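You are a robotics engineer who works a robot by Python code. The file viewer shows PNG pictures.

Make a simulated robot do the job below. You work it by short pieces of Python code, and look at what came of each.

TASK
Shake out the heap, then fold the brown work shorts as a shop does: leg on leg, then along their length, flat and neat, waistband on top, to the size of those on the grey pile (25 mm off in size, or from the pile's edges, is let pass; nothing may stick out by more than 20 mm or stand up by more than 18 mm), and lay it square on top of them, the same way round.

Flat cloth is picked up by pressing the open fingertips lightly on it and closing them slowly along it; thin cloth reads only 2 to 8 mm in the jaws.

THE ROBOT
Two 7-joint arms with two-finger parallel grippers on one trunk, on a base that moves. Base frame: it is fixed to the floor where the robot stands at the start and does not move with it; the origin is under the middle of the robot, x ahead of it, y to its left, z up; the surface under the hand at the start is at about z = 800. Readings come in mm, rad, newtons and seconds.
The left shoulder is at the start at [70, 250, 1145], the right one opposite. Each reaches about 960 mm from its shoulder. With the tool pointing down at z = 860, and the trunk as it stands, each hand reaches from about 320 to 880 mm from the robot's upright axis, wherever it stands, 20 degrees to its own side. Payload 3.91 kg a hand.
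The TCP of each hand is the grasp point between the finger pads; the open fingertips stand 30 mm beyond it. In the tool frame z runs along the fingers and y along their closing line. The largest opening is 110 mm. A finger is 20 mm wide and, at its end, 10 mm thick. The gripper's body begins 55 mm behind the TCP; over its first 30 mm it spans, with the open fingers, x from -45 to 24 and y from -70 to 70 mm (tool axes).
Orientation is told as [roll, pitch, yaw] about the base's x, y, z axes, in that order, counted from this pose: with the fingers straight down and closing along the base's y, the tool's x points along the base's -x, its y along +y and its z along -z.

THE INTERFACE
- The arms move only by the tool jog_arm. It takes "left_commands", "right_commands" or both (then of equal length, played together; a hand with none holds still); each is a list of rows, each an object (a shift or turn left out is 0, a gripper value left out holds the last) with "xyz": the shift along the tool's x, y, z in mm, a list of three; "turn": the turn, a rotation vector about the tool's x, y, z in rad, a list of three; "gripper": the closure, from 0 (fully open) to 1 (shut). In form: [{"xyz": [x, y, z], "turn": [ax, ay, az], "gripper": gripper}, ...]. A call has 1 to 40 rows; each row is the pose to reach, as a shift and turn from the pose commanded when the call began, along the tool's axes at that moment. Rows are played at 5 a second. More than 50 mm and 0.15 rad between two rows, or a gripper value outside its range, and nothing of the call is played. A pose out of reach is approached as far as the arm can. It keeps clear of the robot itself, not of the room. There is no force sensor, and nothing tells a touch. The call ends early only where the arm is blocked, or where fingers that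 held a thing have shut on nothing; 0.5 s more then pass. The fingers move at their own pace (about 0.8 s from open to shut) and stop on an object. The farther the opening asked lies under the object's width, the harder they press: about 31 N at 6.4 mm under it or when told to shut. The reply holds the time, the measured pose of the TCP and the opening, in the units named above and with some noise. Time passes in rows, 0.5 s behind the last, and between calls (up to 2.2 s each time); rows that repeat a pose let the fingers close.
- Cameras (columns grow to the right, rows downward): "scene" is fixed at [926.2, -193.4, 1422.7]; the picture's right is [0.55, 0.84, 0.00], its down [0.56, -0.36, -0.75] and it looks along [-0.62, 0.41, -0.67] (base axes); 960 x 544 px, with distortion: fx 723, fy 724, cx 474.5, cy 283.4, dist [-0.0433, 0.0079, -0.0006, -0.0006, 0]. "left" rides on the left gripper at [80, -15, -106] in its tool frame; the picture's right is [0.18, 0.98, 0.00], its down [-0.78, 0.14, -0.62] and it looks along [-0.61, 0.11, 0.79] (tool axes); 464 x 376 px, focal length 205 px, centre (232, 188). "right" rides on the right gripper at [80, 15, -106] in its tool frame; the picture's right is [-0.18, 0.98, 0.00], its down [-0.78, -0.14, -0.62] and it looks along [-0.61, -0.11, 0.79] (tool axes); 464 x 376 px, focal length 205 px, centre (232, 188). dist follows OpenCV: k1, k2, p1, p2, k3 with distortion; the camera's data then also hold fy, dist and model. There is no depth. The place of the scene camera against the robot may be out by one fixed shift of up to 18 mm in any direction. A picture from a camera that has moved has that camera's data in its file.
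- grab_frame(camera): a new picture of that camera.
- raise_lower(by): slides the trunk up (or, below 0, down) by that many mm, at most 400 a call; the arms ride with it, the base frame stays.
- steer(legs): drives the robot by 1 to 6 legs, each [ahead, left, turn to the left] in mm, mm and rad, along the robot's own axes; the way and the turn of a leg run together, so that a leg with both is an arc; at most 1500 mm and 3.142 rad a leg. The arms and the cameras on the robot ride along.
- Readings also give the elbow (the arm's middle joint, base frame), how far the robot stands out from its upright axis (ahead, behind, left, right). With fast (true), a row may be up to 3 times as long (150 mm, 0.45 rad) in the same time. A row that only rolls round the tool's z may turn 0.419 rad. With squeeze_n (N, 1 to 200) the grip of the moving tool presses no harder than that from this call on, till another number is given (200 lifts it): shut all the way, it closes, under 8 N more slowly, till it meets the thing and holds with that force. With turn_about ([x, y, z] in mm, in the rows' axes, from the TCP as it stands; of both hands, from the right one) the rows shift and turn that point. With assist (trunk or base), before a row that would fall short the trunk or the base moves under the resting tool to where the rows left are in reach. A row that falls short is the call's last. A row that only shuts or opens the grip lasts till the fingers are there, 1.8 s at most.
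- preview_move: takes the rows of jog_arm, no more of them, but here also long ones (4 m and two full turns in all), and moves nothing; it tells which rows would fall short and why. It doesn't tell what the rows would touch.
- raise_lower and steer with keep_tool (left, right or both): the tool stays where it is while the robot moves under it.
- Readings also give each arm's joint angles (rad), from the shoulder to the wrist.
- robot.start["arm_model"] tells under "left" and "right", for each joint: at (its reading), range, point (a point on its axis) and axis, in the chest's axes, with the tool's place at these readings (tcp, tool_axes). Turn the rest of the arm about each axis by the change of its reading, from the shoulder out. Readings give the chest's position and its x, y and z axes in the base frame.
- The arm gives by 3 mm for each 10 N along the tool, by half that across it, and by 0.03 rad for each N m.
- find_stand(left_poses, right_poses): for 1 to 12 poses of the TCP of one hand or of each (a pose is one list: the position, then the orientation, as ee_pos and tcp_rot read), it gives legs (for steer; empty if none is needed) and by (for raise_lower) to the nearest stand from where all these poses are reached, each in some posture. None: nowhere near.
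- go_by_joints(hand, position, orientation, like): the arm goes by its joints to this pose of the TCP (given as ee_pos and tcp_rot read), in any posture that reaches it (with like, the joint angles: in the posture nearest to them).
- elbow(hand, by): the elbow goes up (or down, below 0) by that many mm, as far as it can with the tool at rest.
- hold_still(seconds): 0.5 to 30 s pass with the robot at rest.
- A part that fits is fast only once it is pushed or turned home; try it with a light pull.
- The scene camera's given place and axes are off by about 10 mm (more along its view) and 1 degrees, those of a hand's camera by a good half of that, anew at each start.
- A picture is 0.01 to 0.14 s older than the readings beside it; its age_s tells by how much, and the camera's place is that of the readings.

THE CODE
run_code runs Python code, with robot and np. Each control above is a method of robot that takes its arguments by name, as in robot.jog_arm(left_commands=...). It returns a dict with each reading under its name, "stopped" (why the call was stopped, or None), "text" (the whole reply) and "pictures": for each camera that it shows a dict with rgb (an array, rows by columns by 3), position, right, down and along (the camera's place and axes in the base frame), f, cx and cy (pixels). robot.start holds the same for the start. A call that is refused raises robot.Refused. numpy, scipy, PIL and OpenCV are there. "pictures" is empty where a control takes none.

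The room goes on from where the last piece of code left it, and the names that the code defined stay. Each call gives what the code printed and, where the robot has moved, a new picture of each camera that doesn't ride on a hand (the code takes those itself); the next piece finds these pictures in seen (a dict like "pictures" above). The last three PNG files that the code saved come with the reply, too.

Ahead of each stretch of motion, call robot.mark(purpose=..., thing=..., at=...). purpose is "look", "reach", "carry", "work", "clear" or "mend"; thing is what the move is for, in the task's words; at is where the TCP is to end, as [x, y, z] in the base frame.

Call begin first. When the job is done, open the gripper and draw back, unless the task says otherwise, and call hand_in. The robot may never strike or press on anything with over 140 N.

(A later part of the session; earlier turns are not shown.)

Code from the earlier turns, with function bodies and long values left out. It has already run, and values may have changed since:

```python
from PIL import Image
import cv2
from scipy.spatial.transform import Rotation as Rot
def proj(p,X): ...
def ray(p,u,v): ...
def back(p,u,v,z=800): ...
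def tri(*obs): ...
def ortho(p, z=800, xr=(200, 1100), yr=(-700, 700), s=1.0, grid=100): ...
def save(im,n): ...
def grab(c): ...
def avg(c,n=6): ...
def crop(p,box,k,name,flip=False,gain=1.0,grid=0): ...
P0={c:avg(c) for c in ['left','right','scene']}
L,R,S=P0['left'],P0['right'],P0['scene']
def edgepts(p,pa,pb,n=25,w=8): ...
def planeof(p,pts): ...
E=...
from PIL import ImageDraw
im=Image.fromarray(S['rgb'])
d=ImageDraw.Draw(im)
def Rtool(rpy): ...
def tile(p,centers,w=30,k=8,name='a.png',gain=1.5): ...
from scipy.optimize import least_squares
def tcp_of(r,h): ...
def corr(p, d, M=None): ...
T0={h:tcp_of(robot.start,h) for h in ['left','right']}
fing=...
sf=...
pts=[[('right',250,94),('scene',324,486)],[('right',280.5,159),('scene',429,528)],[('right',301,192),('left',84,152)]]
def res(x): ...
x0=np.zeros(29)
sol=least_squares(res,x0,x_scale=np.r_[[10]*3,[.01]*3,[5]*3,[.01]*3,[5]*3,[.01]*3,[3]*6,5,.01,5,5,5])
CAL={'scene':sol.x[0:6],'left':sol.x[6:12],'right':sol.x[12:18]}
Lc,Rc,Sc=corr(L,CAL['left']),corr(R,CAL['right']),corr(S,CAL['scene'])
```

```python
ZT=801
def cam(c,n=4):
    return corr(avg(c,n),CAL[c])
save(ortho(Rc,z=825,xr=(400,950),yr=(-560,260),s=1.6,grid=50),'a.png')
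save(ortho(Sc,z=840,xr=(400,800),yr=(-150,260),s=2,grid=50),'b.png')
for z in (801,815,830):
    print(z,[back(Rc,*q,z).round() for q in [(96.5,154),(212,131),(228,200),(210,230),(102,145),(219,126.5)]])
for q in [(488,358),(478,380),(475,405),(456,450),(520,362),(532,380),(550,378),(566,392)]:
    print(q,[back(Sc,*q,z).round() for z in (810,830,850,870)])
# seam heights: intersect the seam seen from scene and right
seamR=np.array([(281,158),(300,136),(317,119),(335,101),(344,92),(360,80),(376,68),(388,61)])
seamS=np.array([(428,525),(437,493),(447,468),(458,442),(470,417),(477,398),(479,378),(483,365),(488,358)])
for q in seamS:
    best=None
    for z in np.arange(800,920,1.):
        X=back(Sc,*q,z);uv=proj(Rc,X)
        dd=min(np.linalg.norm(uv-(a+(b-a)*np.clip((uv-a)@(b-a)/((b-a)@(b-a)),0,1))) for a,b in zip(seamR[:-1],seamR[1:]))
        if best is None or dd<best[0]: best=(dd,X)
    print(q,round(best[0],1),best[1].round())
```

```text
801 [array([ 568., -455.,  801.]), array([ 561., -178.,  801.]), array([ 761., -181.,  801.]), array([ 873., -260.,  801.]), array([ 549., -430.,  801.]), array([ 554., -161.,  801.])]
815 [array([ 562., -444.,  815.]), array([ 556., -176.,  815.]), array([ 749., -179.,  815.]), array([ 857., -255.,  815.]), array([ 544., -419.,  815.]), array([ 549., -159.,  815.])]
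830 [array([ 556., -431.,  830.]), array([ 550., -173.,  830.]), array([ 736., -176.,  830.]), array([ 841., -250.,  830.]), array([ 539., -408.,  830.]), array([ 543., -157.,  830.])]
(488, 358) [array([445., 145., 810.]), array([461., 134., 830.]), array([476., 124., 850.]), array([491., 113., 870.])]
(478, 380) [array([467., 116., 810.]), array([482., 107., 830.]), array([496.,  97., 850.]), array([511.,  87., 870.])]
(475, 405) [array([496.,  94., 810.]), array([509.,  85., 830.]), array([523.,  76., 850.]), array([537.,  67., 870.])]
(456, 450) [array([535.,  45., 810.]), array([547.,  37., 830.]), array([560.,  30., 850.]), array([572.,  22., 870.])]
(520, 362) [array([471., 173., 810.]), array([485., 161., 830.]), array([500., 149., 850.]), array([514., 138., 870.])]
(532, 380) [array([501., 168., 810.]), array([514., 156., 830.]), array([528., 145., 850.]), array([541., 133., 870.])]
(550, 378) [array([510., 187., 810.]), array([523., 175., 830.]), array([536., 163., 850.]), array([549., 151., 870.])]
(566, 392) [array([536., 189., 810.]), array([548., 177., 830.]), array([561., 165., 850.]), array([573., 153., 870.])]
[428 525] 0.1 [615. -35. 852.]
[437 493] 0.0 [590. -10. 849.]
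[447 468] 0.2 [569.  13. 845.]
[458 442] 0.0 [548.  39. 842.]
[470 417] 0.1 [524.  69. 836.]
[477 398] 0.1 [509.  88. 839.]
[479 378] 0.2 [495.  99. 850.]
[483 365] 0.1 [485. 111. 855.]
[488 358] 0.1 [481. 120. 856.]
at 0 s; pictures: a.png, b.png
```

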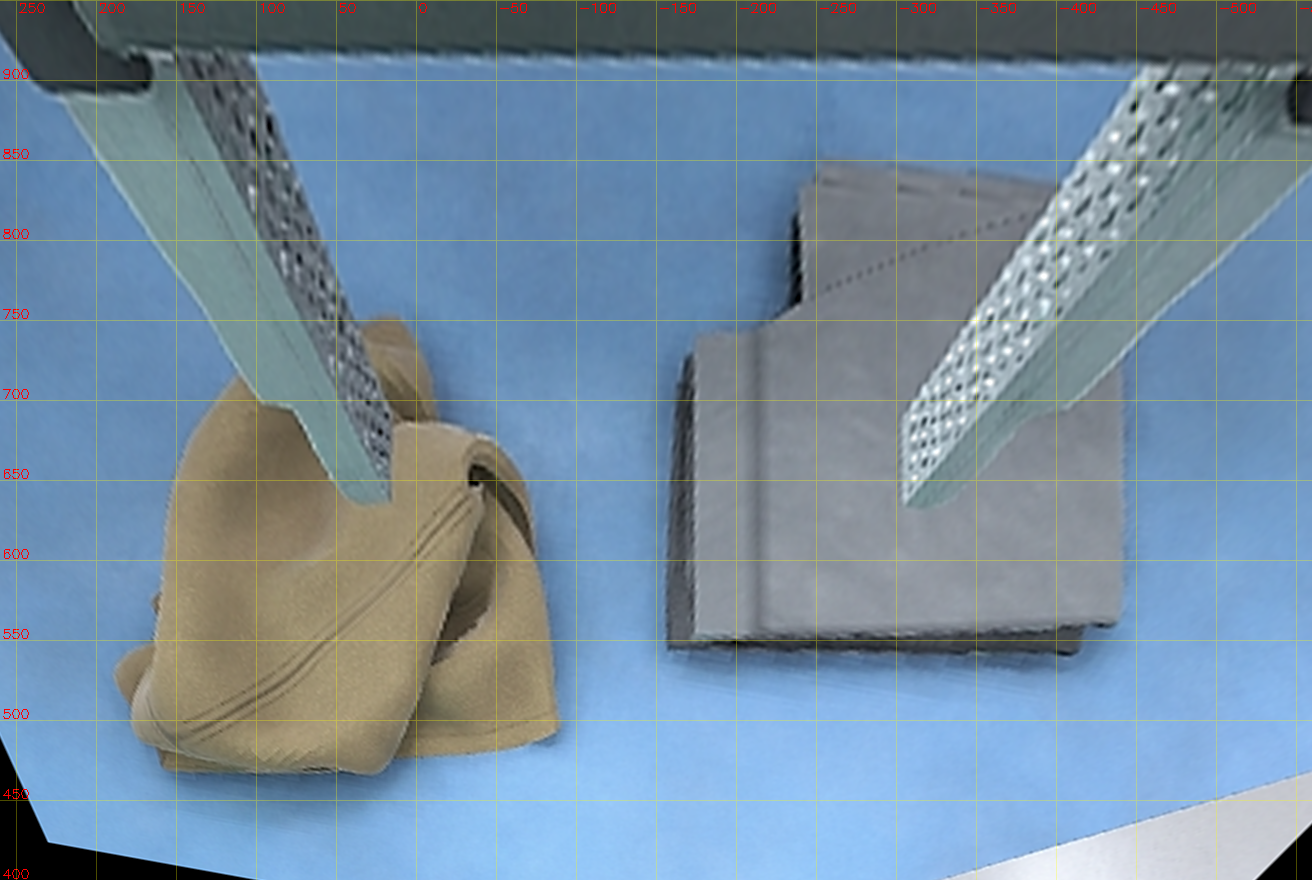

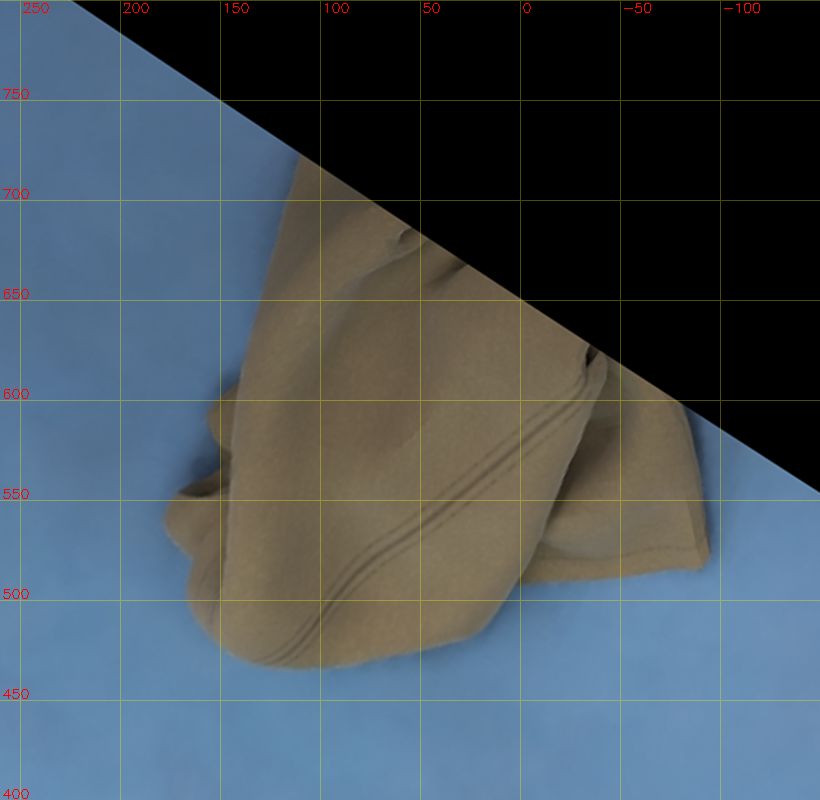

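```python
from scipy.interpolate import PchipInterpolator, CubicSpline
from scipy.spatial.transform import Slerp
CMD={h:[T0[h][0].copy(),T0[h][1].copy(),0.0] for h in T0}
LAST={'r':robot.start}
def Rt(yaw=0,pitch=0,roll=0): return Rtool(np.radians([roll,pitch,yaw]))
def G(w): return float(np.clip(1-w/110,0,1))
def dense(h,wps,N=400):
    # wps: list of (pos, R or None, grip or None); smooth path through them
    P=[CMD[h][0]];Q=[CMD[h][1]];g=[CMD[h][2]]
    for w in wps:
        w=list(w)+[None]*3
        P.append(np.array(w[0],float));Q.append(Q[-1] if w[1] is None else w[1]);g.append(g[-1] if w[2] is None else w[2])
    P=np.array(P);rq=Rot.from_matrix(np.array(Q))
    d=np.maximum(np.linalg.norm(np.diff(P,axis=0),axis=1),(rq[:-1].inv()*rq[1:]).magnitude()*330)+1e-3
    return P,rq,np.array(g),d
def plan(wl=None,wr=None,step=40,n=None,ease=0.25):
    D={h:dense(h,w) for h,w in (('left',wl),('right',wr)) if w}
    same=len(set(len(v[3]) for v in D.values()))==1
    out={}
    if same: dd=np.max([v[3] for v in D.values()],0)
    tot=max((dd if same else v[3]).sum() for v in D.values())
    nn=n or max(2,int(np.ceil(tot/step/(1-ease))))
    while True:
        tt=np.linspace(0,1,2001); vel=np.minimum(1,np.minimum(tt,1-tt)/max(ease,1e-6)+0.15); ss=np.cumsum(vel);ss=(ss-ss[0])/(ss[-1]-ss[0])
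        s=np.interp(np.arange(1,nn+1)/nn,tt,ss); ok=True
        for h,(P,rq,g,d) in D.items():
            k=np.r_[0,np.cumsum(dd if same else d)];k/=k[-1];k[-1]=1
            pos=PchipInterpolator(k,P)(s) if len(k)>2 else P[0]+s[:,None]*(P[1]-P[0])
            rr=Slerp(k,rq)(np.clip(s,0,1));gg=np.interp(s,k,g)
            out[h]=[(pos[i],rr[i].as_matrix(),float(gg[i])) for i in range(nn)]
            allp=np.vstack([P[0],pos]);allr=Rot.concatenate([rq[0],rr])
            if np.linalg.norm(np.diff(allp,axis=0),axis=1).max()>49 or (allr[:-1].inv()*allr[1:]).magnitude().max()>0.147: ok=False
        if ok: return out
        nn+=1
def rows(h,seq):
    p0,M0,_=CMD[h]
    return [{'xyz':[float(a) for a in M0.T@(p-p0)],'turn':[float(a) for a in Rot.from_matrix(M0.T@M).as_rotvec()],'gripper':float(np.clip(g,0,1))} for p,M,g in seq]
def show(r):
    for h in ('left','right'):
        p,M=tcp_of(r,h); print(h,p.round(1),np.degrees(r[h+'_tcp_rot']).round(1),'w',r[h+'_grip_width'],'err',(p-CMD[h][0]).round(1),np.round(Rot.from_matrix(M@CMD[h][1].T).as_rotvec(),3),'q',np.round(r[h+'_joint angles'],2))
    print('t',r['t'],'stopped',r['stopped'],'chest',r['chest position'])
def play(seqs,quiet=False,**kw):
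    n=len(next(iter(seqs.values())))
    nch=-(-n//40); size=-(-n//nch)
    for i in range(0,n,size):
        part={h:s[i:i+size] for h,s in seqs.items()}
        r=robot.jog_arm(**{h+'_commands':rows(h,s) for h,s in part.items()},**kw); LAST['r']=r
        for h,s in part.items(): CMD[h]=[np.array(s[-1][0],float),s[-1][1].copy(),s[-1][2]]
        if r['stopped'] or 'short' in r['text']:
            print(r['text']); break
    if not quiet: show(r)
    return r
def prev(seqs):
    n=len(next(iter(seqs.values()))); idx=np.unique(np.linspace(0,n-1,min(n,40)).round().astype(int))
    r=robot.preview_move(**{h+'_commands':rows(h,[s[i] for i in idx]) for h,s in seqs.items()}); print(r['text']); return r
def sync(h,a=1.0,r=None):
    p,M=tcp_of(r or LAST['r'],h); CMD[h][0]=CMD[h][0]+a*(p-CMD[h][0]); CMD[h][1]=Rot.from_rotvec(a*Rot.from_matrix(M@CMD[h][1].T).as_rotvec()).as_matrix()@CMD[h][1]
def big(p,name,k=2.5,flip=False,gain=1.3,box=(0,0,464,260)): crop(p,box,k,name,flip=flip,gain=gain,grid=0 if flip else 20)
sq=plan(wl=[((480,165,965),Rt(0))])
prev(sq)
robot.mark(purpose='reach',thing='brown work shorts, waistband end of the heap',at=[480,165,965])
r=play(sq); print(r['text']); print(r['pictures'].keys())
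L1=cam('left'); big(L1,'a.png',k=3)
```

```text
every row is in reach
left [479.3 164.5 966.1] [ 0.   0.1 -0.1] w 110.0 err [-0.7 -0.5  1.1] [ 0.     0.002 -0.002] q [ 1.68  0.78 -1.66  2.11 -1.51  1.52 -1.82]
right [ 487.9 -118.4 1118.5] [ 0.  -0.1 -0.3] w 110.0 err [-0.2  0.   0.2] [0. 0. 0.] q [ 1.92  0.64 -1.53  1.96 -1.22  1.69 -1.79]
t 2.4 stopped None chest [4.5, 0.1, 1143.8]
t: 2.4
left_ee_pos: [479.3, 164.5, 966.1]
left_tcp_rot: [0.0, 0.002, -0.002]
left_grip_width: 110.0
left_joint angles: [1.681, 0.784, -1.66, 2.114, -1.511, 1.52, -1.817]
left_elbow: [366.1, 518.2, 1174.9]
right_ee_pos: [487.9, -118.4, 1118.5]
right_tcp_rot: [0.0, -0.002, -0.005]
right_grip_width: 110.0
right_joint angles: [1.923, 0.637, -1.534, 1.957, -1.218, 1.688, -1.791]
right_elbow: [383.1, -471.8, 1260.1]
left joints allow a turn about the tool's z of: [1.047, -4.712]
trunk travel left (down, up): [-580.0, 360.0]
robot x, y, heading: [-1.9, -1.3, -0.0]
stands out: [530.0, 290.0, 590.0, 540.0]
chest position: [4.5, 0.1, 1143.8]
chest axes: [[1.0, 0.0, -0.0039], [0.0, 1.0, -0.0002], [0.0039, 0.0002, 1.0]]
dict_keys([])
at 2 s; pictures: scene, a.png
```

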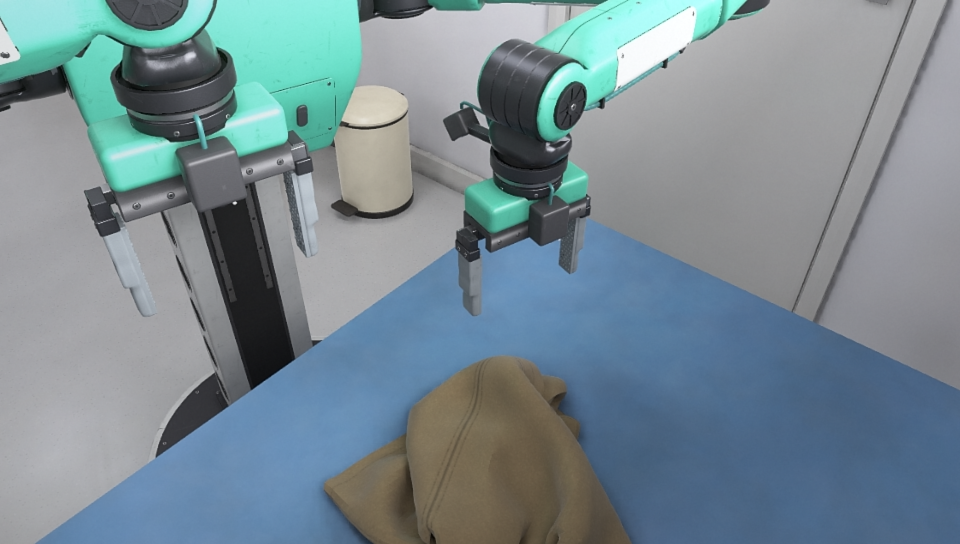

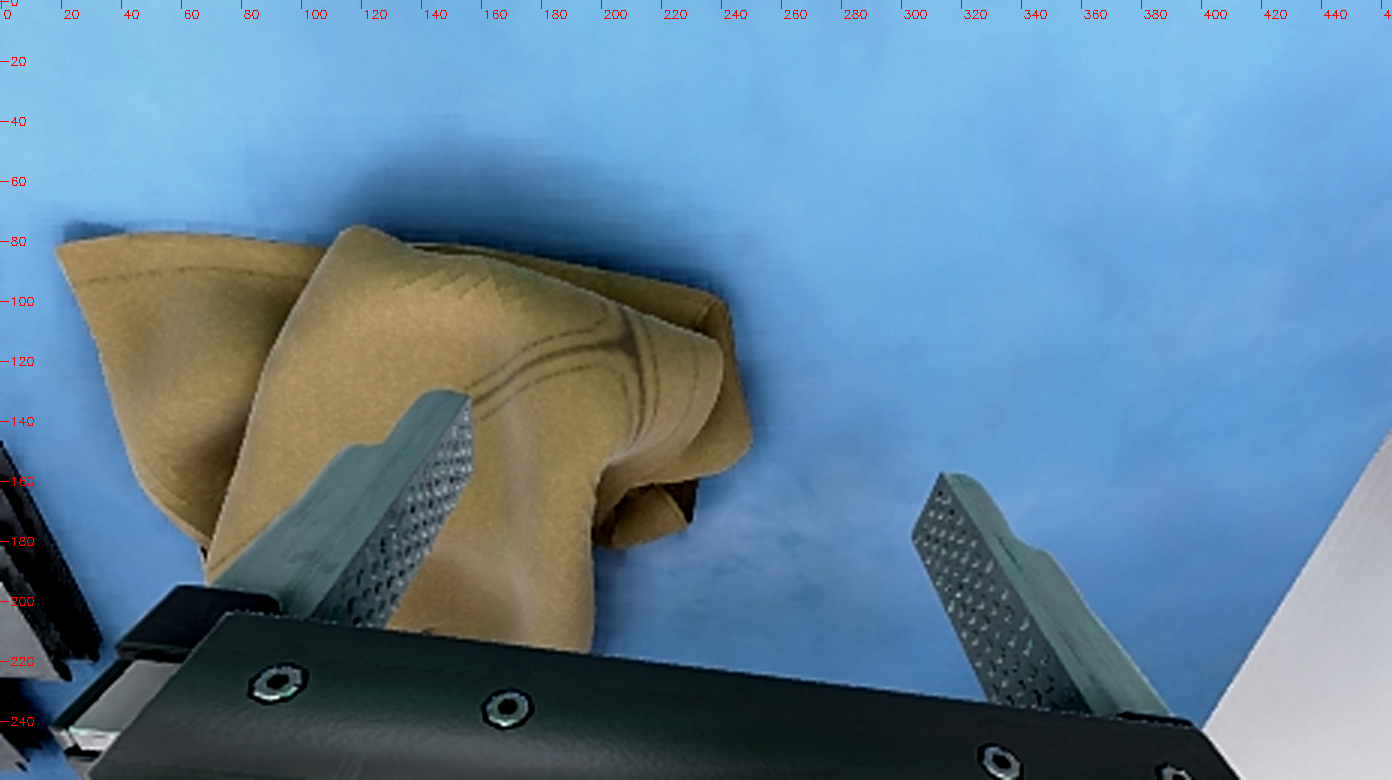

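```python
tile(L1,[(210,130)],w=50,k=9,name='a.png',gain=2.2)
tile(Rc,[(385,75)],w=40,k=10,name='b.png',gain=2.2)
S1=cam('scene',6)
tile(S1,[(525,390)],w=60,k=8,name='c.png',gain=2.5)
print('T',tri((L1,208,115),(Rc,393,61)))
print('tip',tri((L1,240,114),(Rc,407,60)))
print('hem corner',tri((L1,18.5,82),(Rc,250,94),(Sc,324,486)))
print('hem corner2',tri((L1,241,99),(Rc,399,48)))
print('bump',tri((L1,118,75),(Rc,315,62)))
```

```text
T (array([481.971, 136.658, 850.31 ]), [array([-0. , -0.7]), array([0. , 0.5])])
tip (array([485.853, 171.977, 828.123]), [array([-0.1,  2.7]), array([-0.1, -2. ])])
hem corner (array([499.217, -87.269, 805.781]), [array([-2.3, -0.3]), array([ 0.4, -0.8]), array([1.2, 1.4])])
hem corner2 (array([473.235, 171.499, 802.414]), [array([-0. ,  0.3]), array([ 0. , -0.2])])
bump (array([469.609,  30.229, 807.596]), [array([-0.2, -1.3]), array([0.1, 0.9])])
at 2 s; pictures: a.png, b.png, c.png
```

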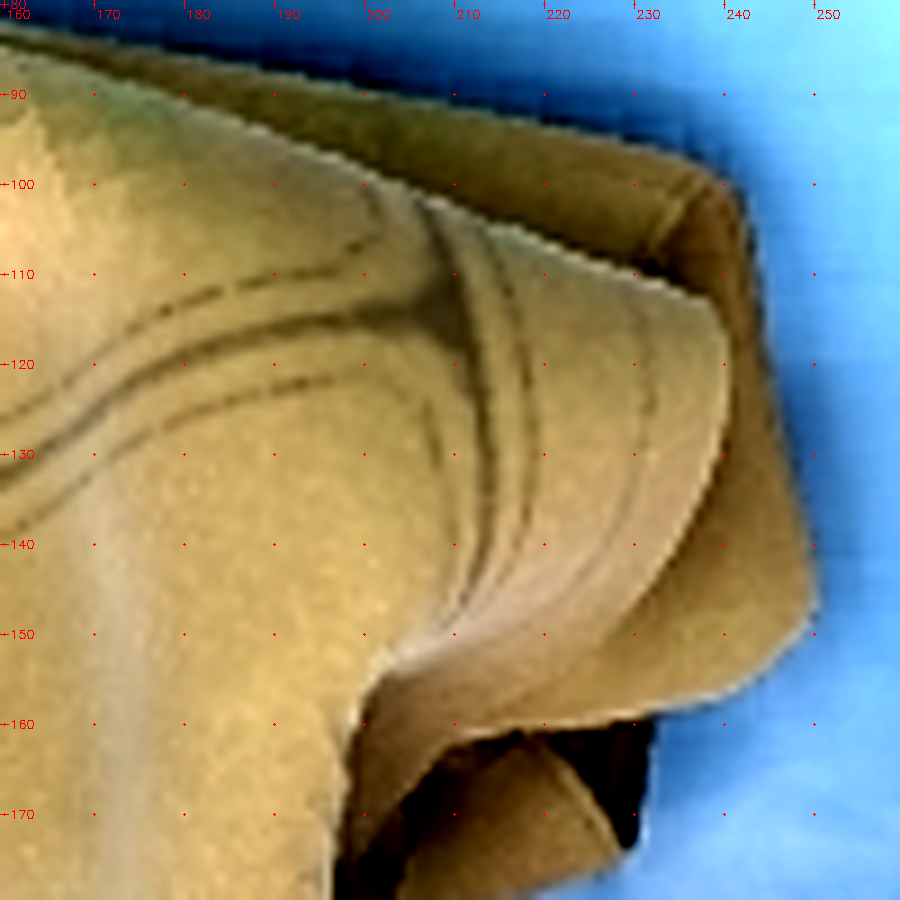

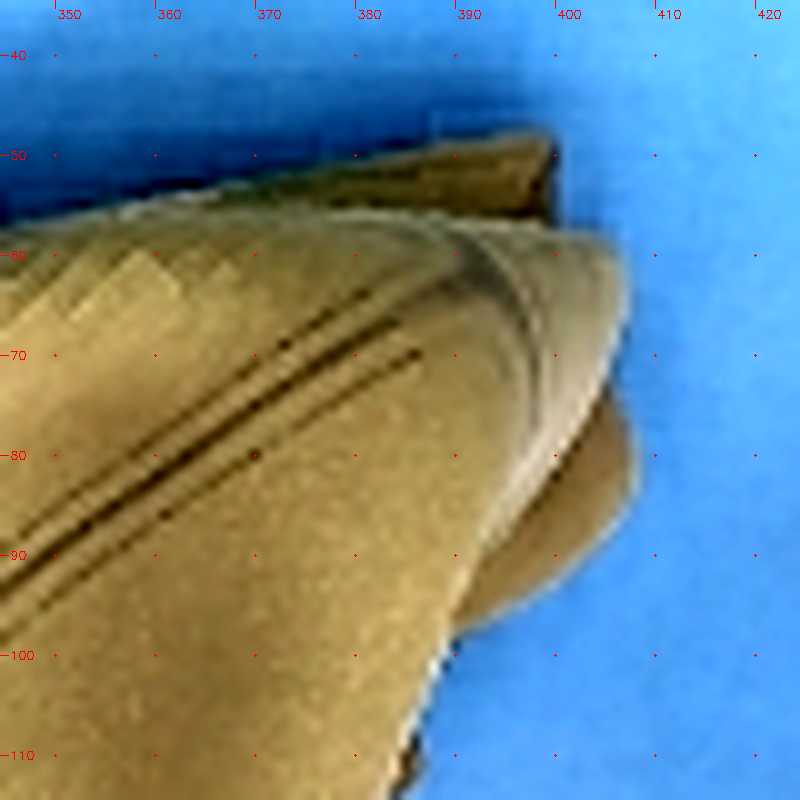

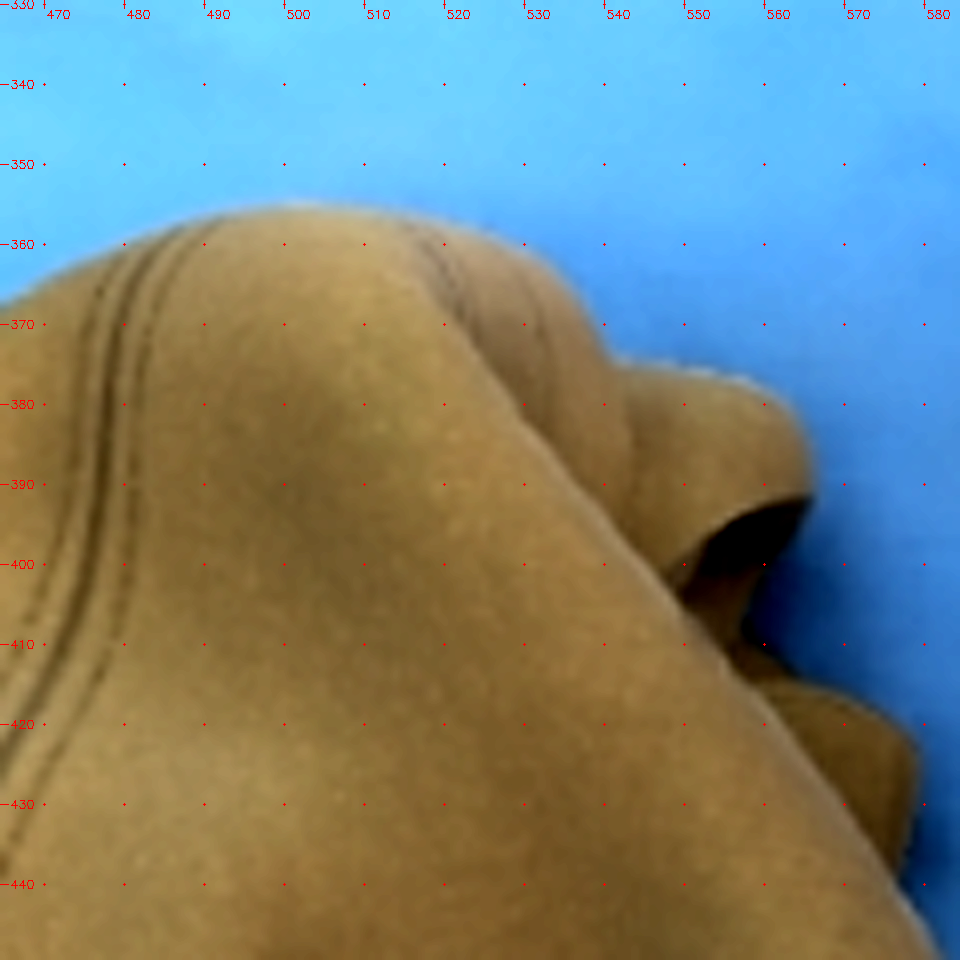

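```python
sq=plan(wl=[((496,151,905),Rt(75),G(85)),((499,149,855),Rt(85),G(80))])
prev(sq)
robot.mark(purpose='reach',thing='waistband of the brown work shorts',at=[499,149,855])
r=play(sq,quiet=True)
def close(hs,n=7,to=1.0,**kw):
    seqs={h:[(CMD[h][0],CMD[h][1],CMD[h][2]+(to-CMD[h][2])*min(1,(i+1)/n)) for i in range(n+1)] for h in hs}
    return play(seqs,**kw)
r=close(['left'],n=6)
L2=cam('left'); big(L2,'a.png',k=2.5)
```

```text
every row is in reach
left [498.  148.3 856. ] [-0.2 -0.1 85. ] w 8.7 err [-1.  -0.7  1. ] [ 0.002 -0.003  0.   ] q [ 1.5   0.71 -1.76  2.01 -1.73  1.38 -0.33]
right [ 487.9 -118.6 1118.5] [ 0.  -0.1 -0.3] w 110.0 err [-0.2 -0.2  0.2] [0. 0. 0.] q [ 1.92  0.64 -1.54  1.96 -1.22  1.68 -1.79]
t 14.2 stopped None chest [4.4, 0.0, 1146.1]
at 14 s; pictures: scene, a.png
```

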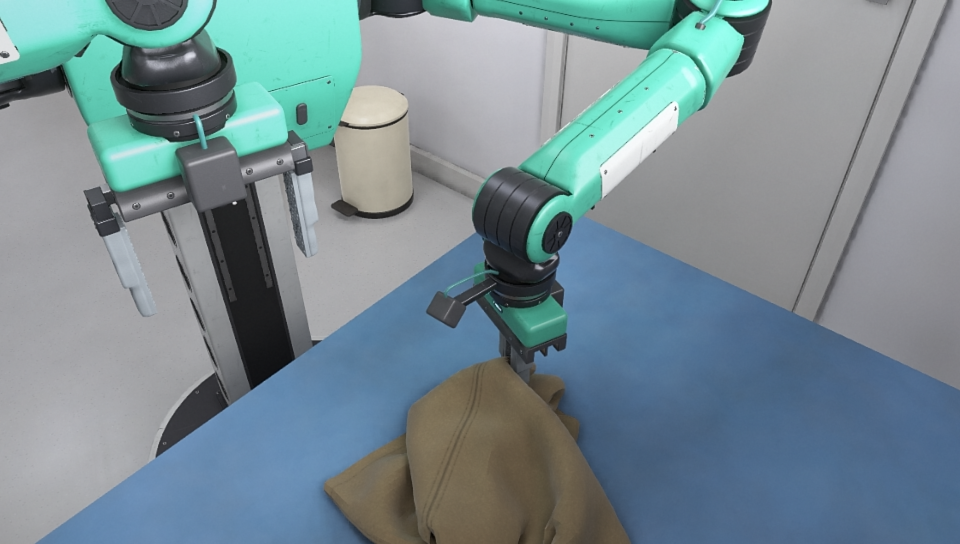

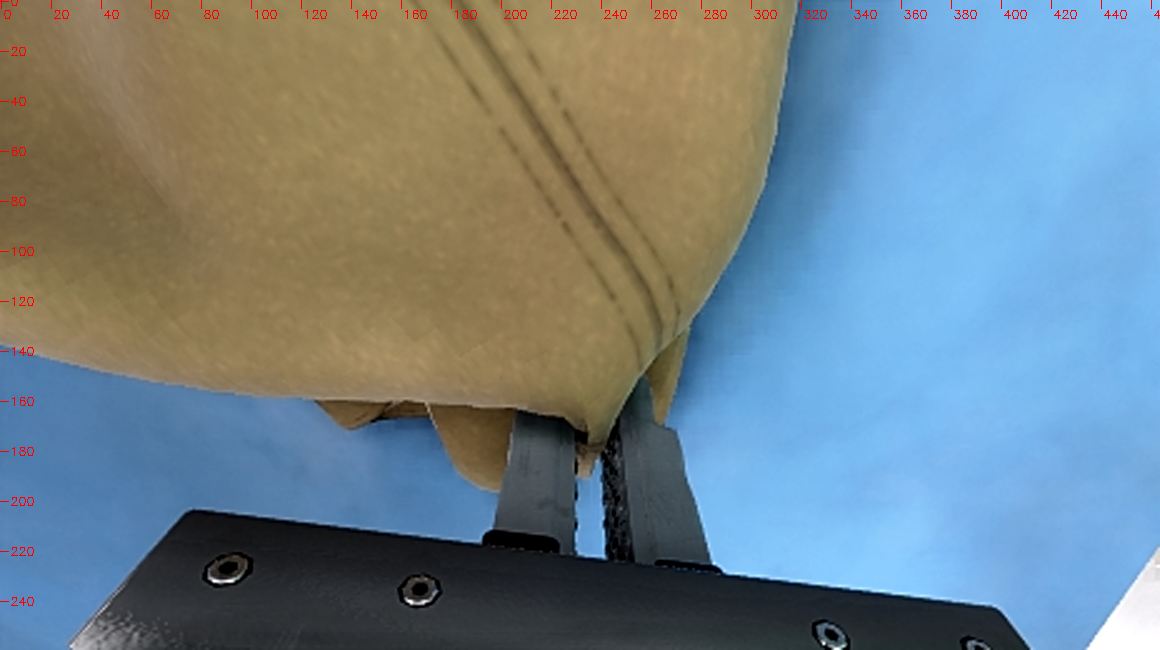

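```python
for tgt,RR in [((560,150,1250),Rt(0)),((560,150,1330),Rt(0)),((560,150,1250),Rt(-40)),((560,150,1400),Rt(0))]:
    sq=plan(wl=[((515,140,980),Rt(70)),(tgt,RR)])
    print(tgt); prev(sq)
for z in (900,1000,1100,1200,1250,1300): print(z,proj(Sc,(560,150,z)).round(),proj(Sc,(520,120,z)).round())
```

```text
(560, 150, 1250)
every row is in reach
(560, 150, 1330)
every row is in reach
(560, 150, 1250)
every row is in reach
(560, 150, 1400)
every row is in reach
900 [558. 365.] [510. 352.]
1000 [567. 289.] [514. 277.]
1100 [578. 197.] [519. 185.]
1200 [591.  81.] [524.  70.]
1250 [599.  12.] [528.   2.]
1300 [607. -66.] [531. -74.]
at 14 s; pictures: scene
```

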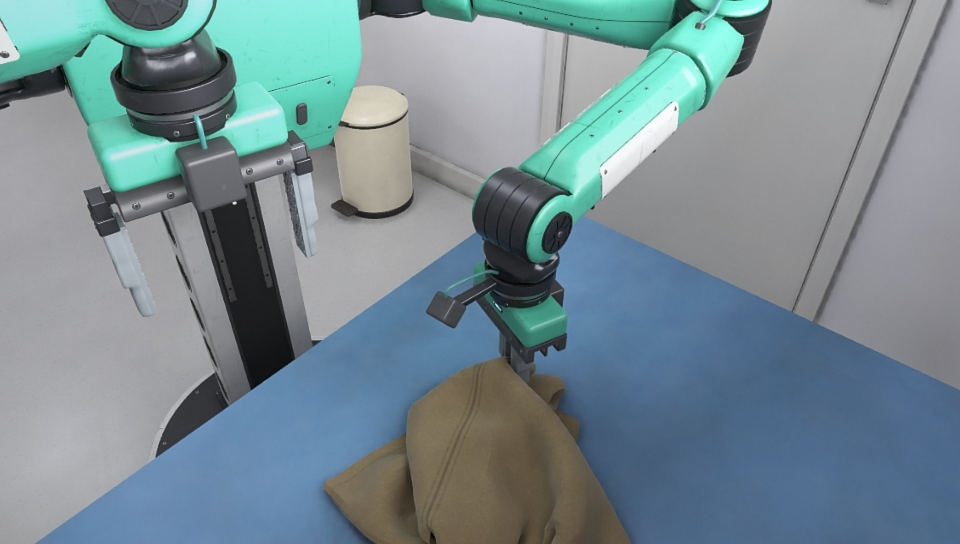

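```python
sq=plan(wl=[((515,145,980),Rt(70)),((560,160,1250),Rt(0))],step=35)
robot.mark(purpose='work',thing='lift the brown work shorts out of the heap',at=[560,160,1250])
r=play(sq)
L2=cam('left'); big(L2,'a.png',k=2.2)
R2=cam('right'); big(R2,'b.png',k=2.2)
```

```text
left [ 558.4  159.  1251.3] [ 0.1  0.1 -0.1] w 7.3 err [-1.6 -1.   1.3] [ 0.002  0.002 -0.002] q [ 2.18  0.58 -1.65  1.57 -1.06  1.83 -2.12]
right [ 488.  -118.6 1118.4] [ 0.  -0.1 -0.3] w 110.0 err [-0.1 -0.2  0.1] [0. 0. 0.] q [ 1.92  0.64 -1.54  1.96 -1.22  1.69 -1.79]
t 19.5 stopped None chest [4.6, 0.2, 1145.4]
at 21 s; pictures: scene, a.png, b.png
```

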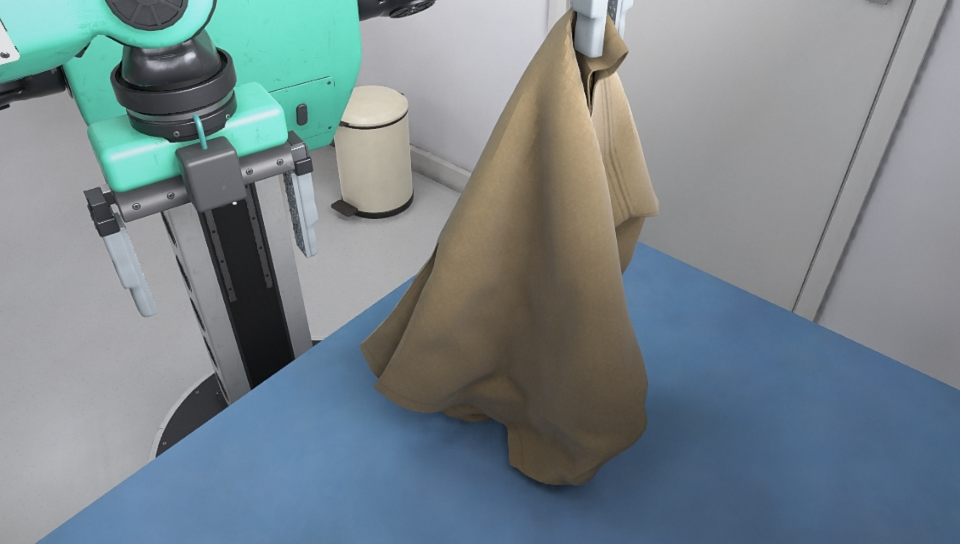

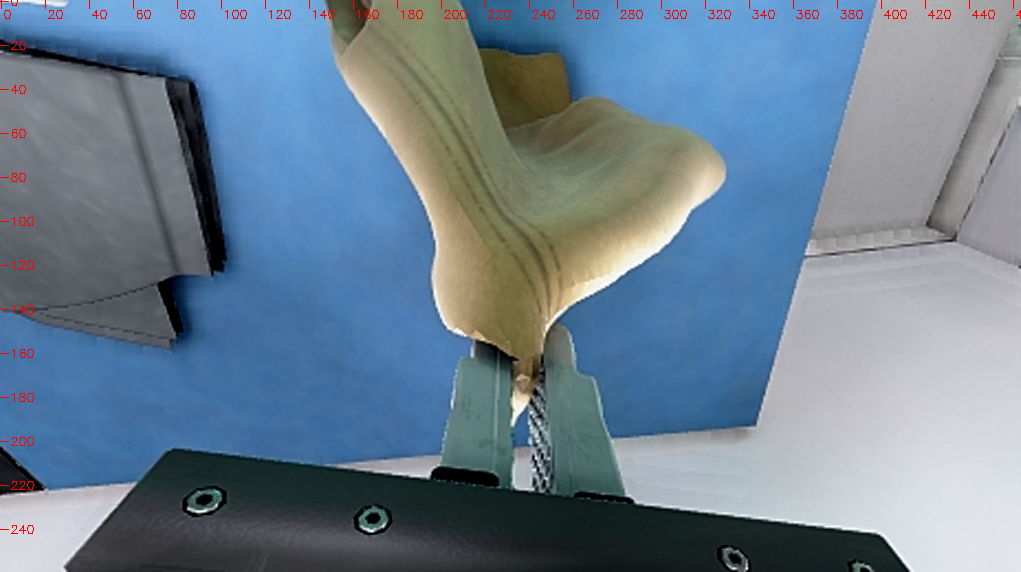

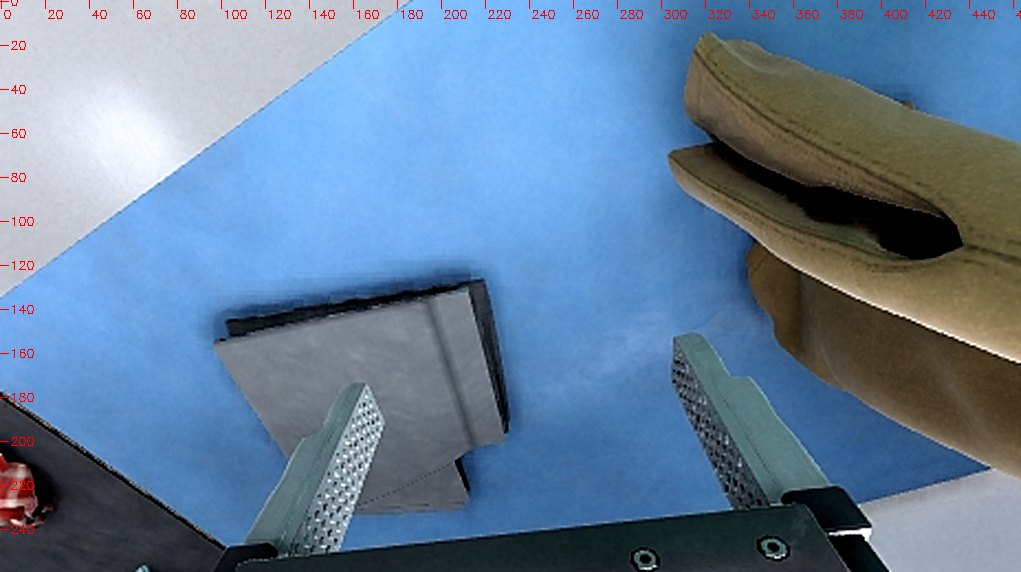

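```python
S2=cam('scene',6)
crop(S2,(500,0,700,300),3.5,'a.png',gain=1.8,grid=20)
crop(S2,(340,250,680,510),3.5,'b.png',gain=2,grid=20)
crop(L2,(130,0,340,200),4.5,'c.png',gain=1.6,grid=20)
for z in (1020,1040,1060,1080,1100): 
    X=back(S2,658,213,z); print(X.round(),proj(L2,X).round(),np.linalg.norm(X-[565,160,1235]).round())
```

```text
[ 538.  280. 1020.] [316.  91.] 248.0
[ 556.  257. 1040.] [300. 105.] 218.0
[ 575.  234. 1060.] [284. 119.] 190.0
[ 593.  211. 1080.] [266. 134.] 166.0
[ 612.  189. 1100.] [248. 150.] 146.0
at 21 s; pictures: a.png, b.png, c.png
```

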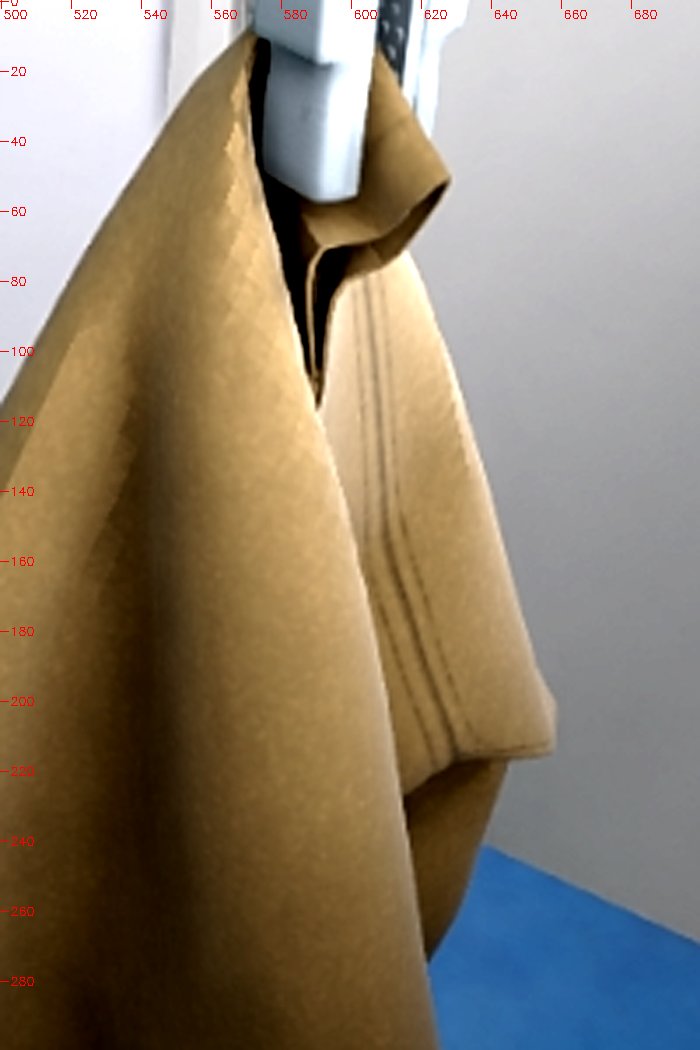

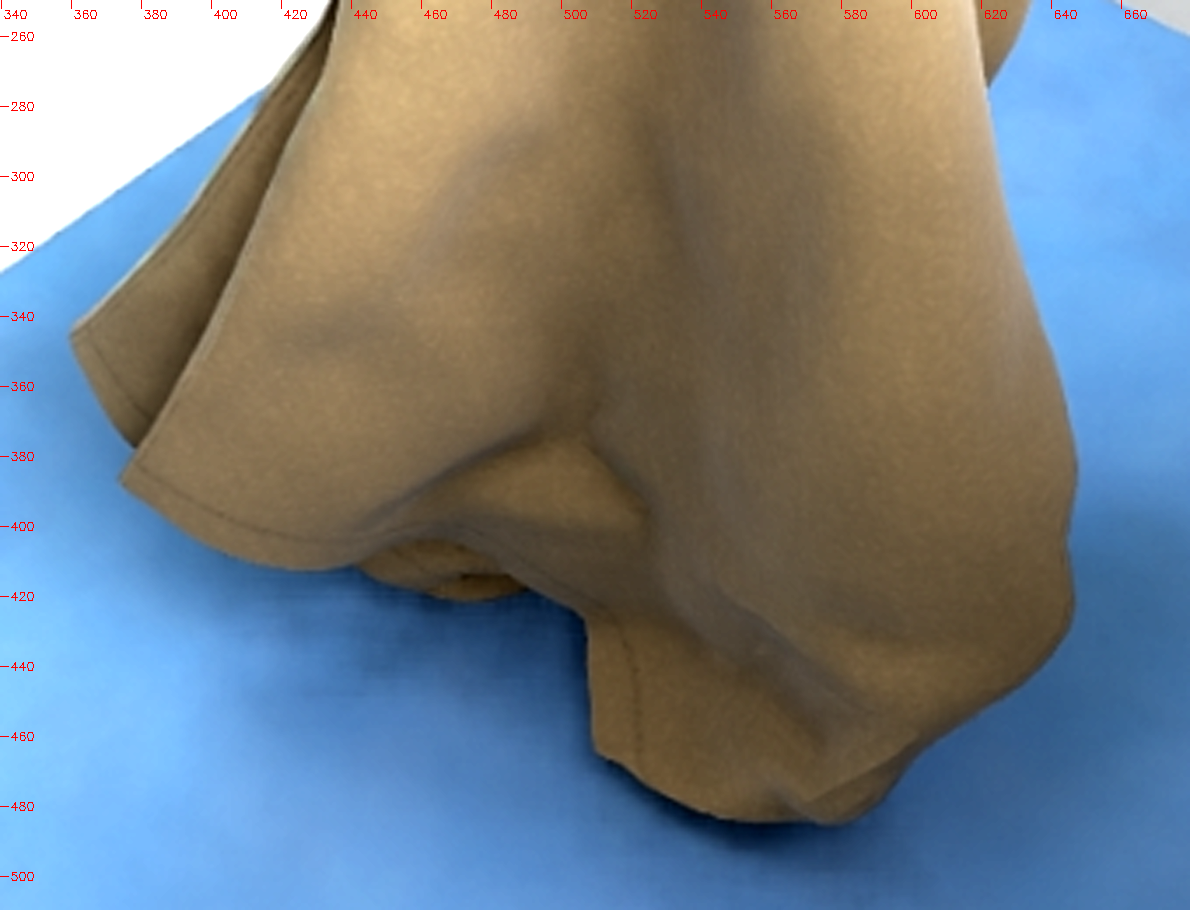

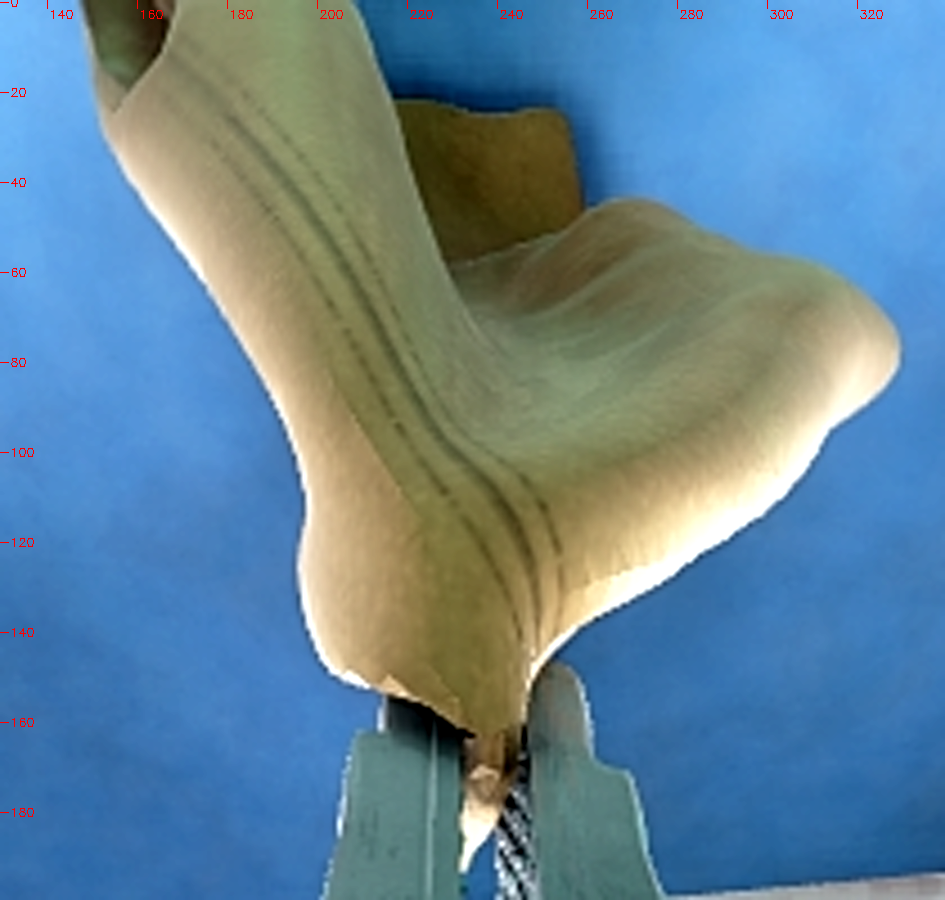

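```python
def Rz_x(z,x):
    z=np.array(z,float);z/=np.linalg.norm(z);x=np.array(x,float);x=x-z*(x@z);x/=np.linalg.norm(x);return np.stack([x,np.cross(z,x),z],1)
def Rh(az,dip=0):
    a,d=np.radians([az,dip]); return Rz_x([np.cos(a)*np.cos(d),np.sin(a)*np.cos(d),-np.sin(d)],[np.cos(a)*np.sin(d),np.sin(a)*np.sin(d),np.cos(d)])
print('crotch',tri((L2,155,24),(R2,437,108)))
for yw in (-45,-55):
    sq=plan(wl=[((540,160,1380),Rt(-20)),((505,140,1410),Rt(yw))],wr=[((530,-150,1160),Rh(130,65)),((585,-125,1215),Rh(108,5),G(60))])
    r=prev(sq); print(len(sq['left']))
print({k:v for k,v in r.items() if k!='text'})
```

```text
crotch (array([ 490.391,   57.539, 1044.417]), [array([ 2.6, -8.7]), array([-6.7, 10.7])])
every row is in reach
23
left hand would fall short: row 20, 21, 22, 23 (row 20: joint 6, 7 at its end (1 is at the shoulder); short by 4.0 mm and 0.052 rad; another posture of the arm reaches the last pose; with assist the robot looks for a place from which the rows are in reach)
23
{'stopped': None, 'left hand would fall short': 'row 20, 21, 22, 23 (row 20: joint 6, 7 at its end (1 is at the shoulder); short by 4.0 mm and 0.052 rad; another posture of the arm reaches the last pose; with assist the robot looks for a place from which the rows are in reach)', 'pictures': {}}
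at 21 s; pictures: scene
```

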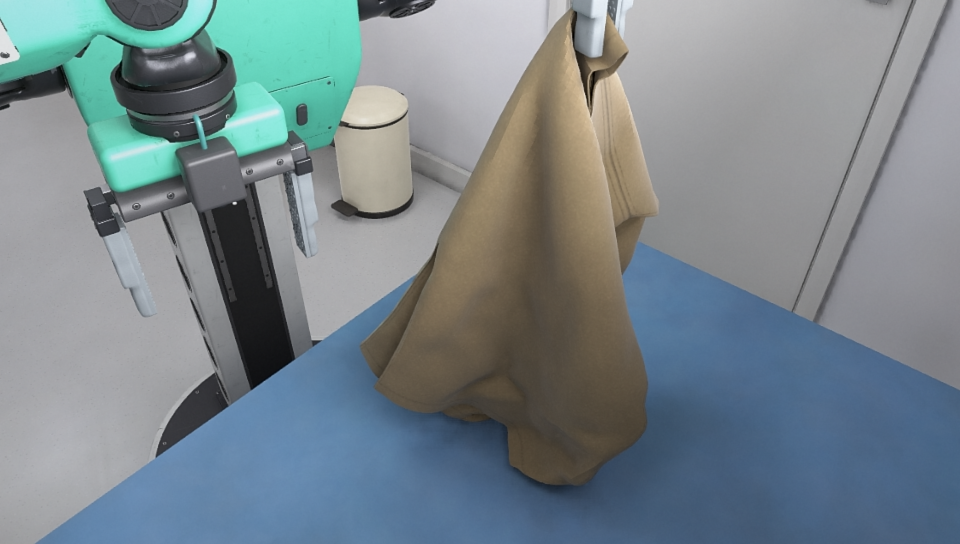

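```python
done=False
for yw,pt in ((-55,-35),(-45,-35),(-45,-20),(-45,0)):
    sq=plan(wl=[((545,160,1375),Rt(-20,pt/2)),((515,140,1405),Rt(yw,pt))],wr=[((530,-150,1160),Rh(130,65)),((600,-135,1215),Rh(110,5),G(60))])
    r=prev(sq)
    if 'every row' in r['text']:
        print(yw,pt)
        robot.mark(purpose='reach',thing='waistband corner of the hanging brown work shorts',at=[600,-135,1215])
        r=play(sq); done=True; break
if done:
    R3=cam('right'); big(R3,'b.png',k=2.5)
    L3=cam('left'); big(L3,'a.png',k=2)
```

```text
every row is in reach
-55 -35
left [ 513.2  138.9 1406.5] [  0.  -34.9 -54.9] w 5.1 err [-1.8 -1.1  1.5] [0.002 0.001 0.002] q [ 2.25  0.72 -1.33  1.62 -1.05  1.57 -2.97]
right [ 598.6 -135.3 1215.9] [  2.7  85.1 -67.3] w 60.0 err [-1.4 -0.3  0.9] [ 0.003 -0.003 -0.   ] q [ 1.55  0.79 -1.3   1.47 -0.21  1.28 -1.29]
t 26.3 stopped None chest [4.6, -0.0, 1146.2]
at 28 s; pictures: scene, b.png, a.png
```

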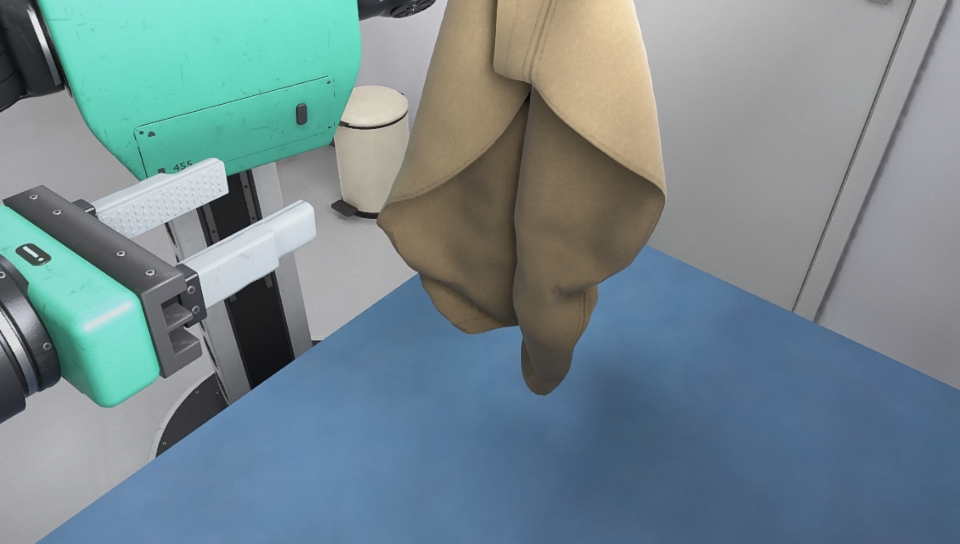

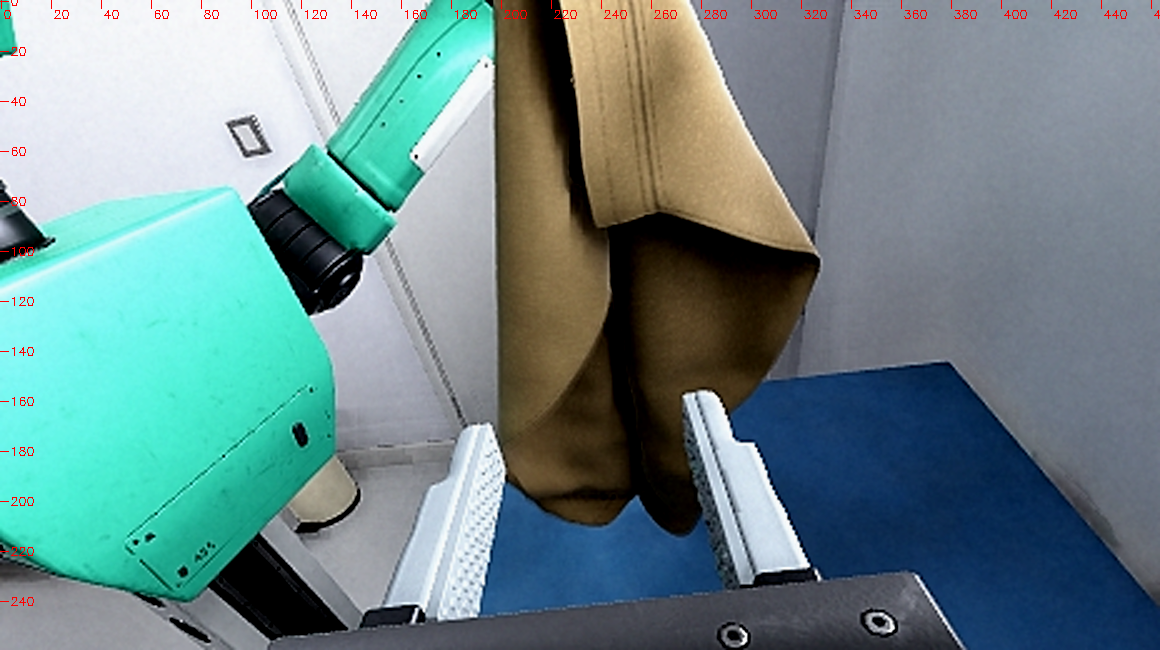

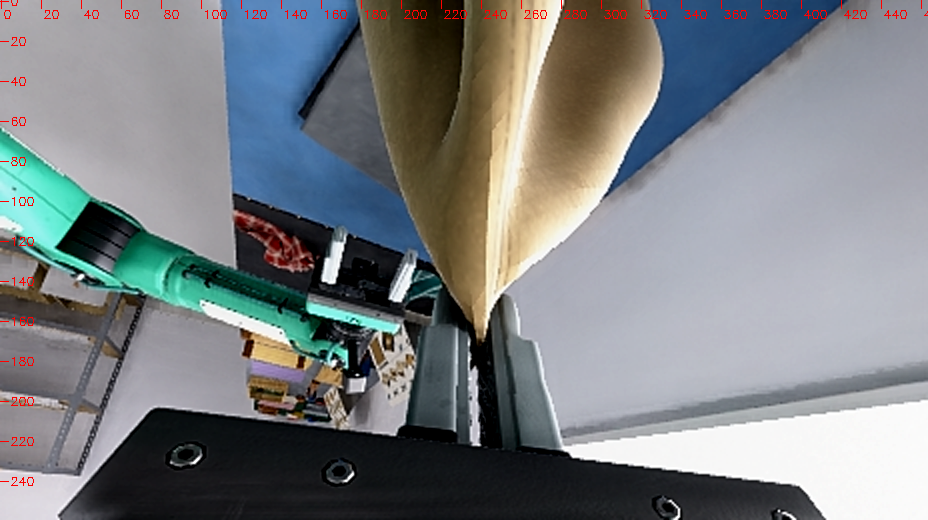

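```python
S3=cam('scene',5); R3=cam('right',6)
crop(S3,(440,0,600,140),6,'a.png',gain=1.8,grid=10)
crop(R3,(195,0,305,130),7,'b.png',gain=1.3,grid=10)
print('corner',tri((R3,238,90),(S3,494,71)))
print('seam end',tri((R3,261,84),(S3,528,82)))
print('side',tri((R3,327,103),(S3,665,195)))
print(LAST['r']['left_grip_width'])
```

```text
corner (array([ 527.843,   86.994, 1211.905]), [array([0.3, 0.7]), array([-0.1, -1.6])])
seam end (array([ 563.492,   89.917, 1217.209]), [array([0.3, 0.8]), array([-0.1, -1.7])])
side (array([ 658.142,  135.417, 1165.759]), [array([0.5, 1.5]), array([ 0.4, -3.9])])
5.1
at 28 s; pictures: a.png, b.png
```

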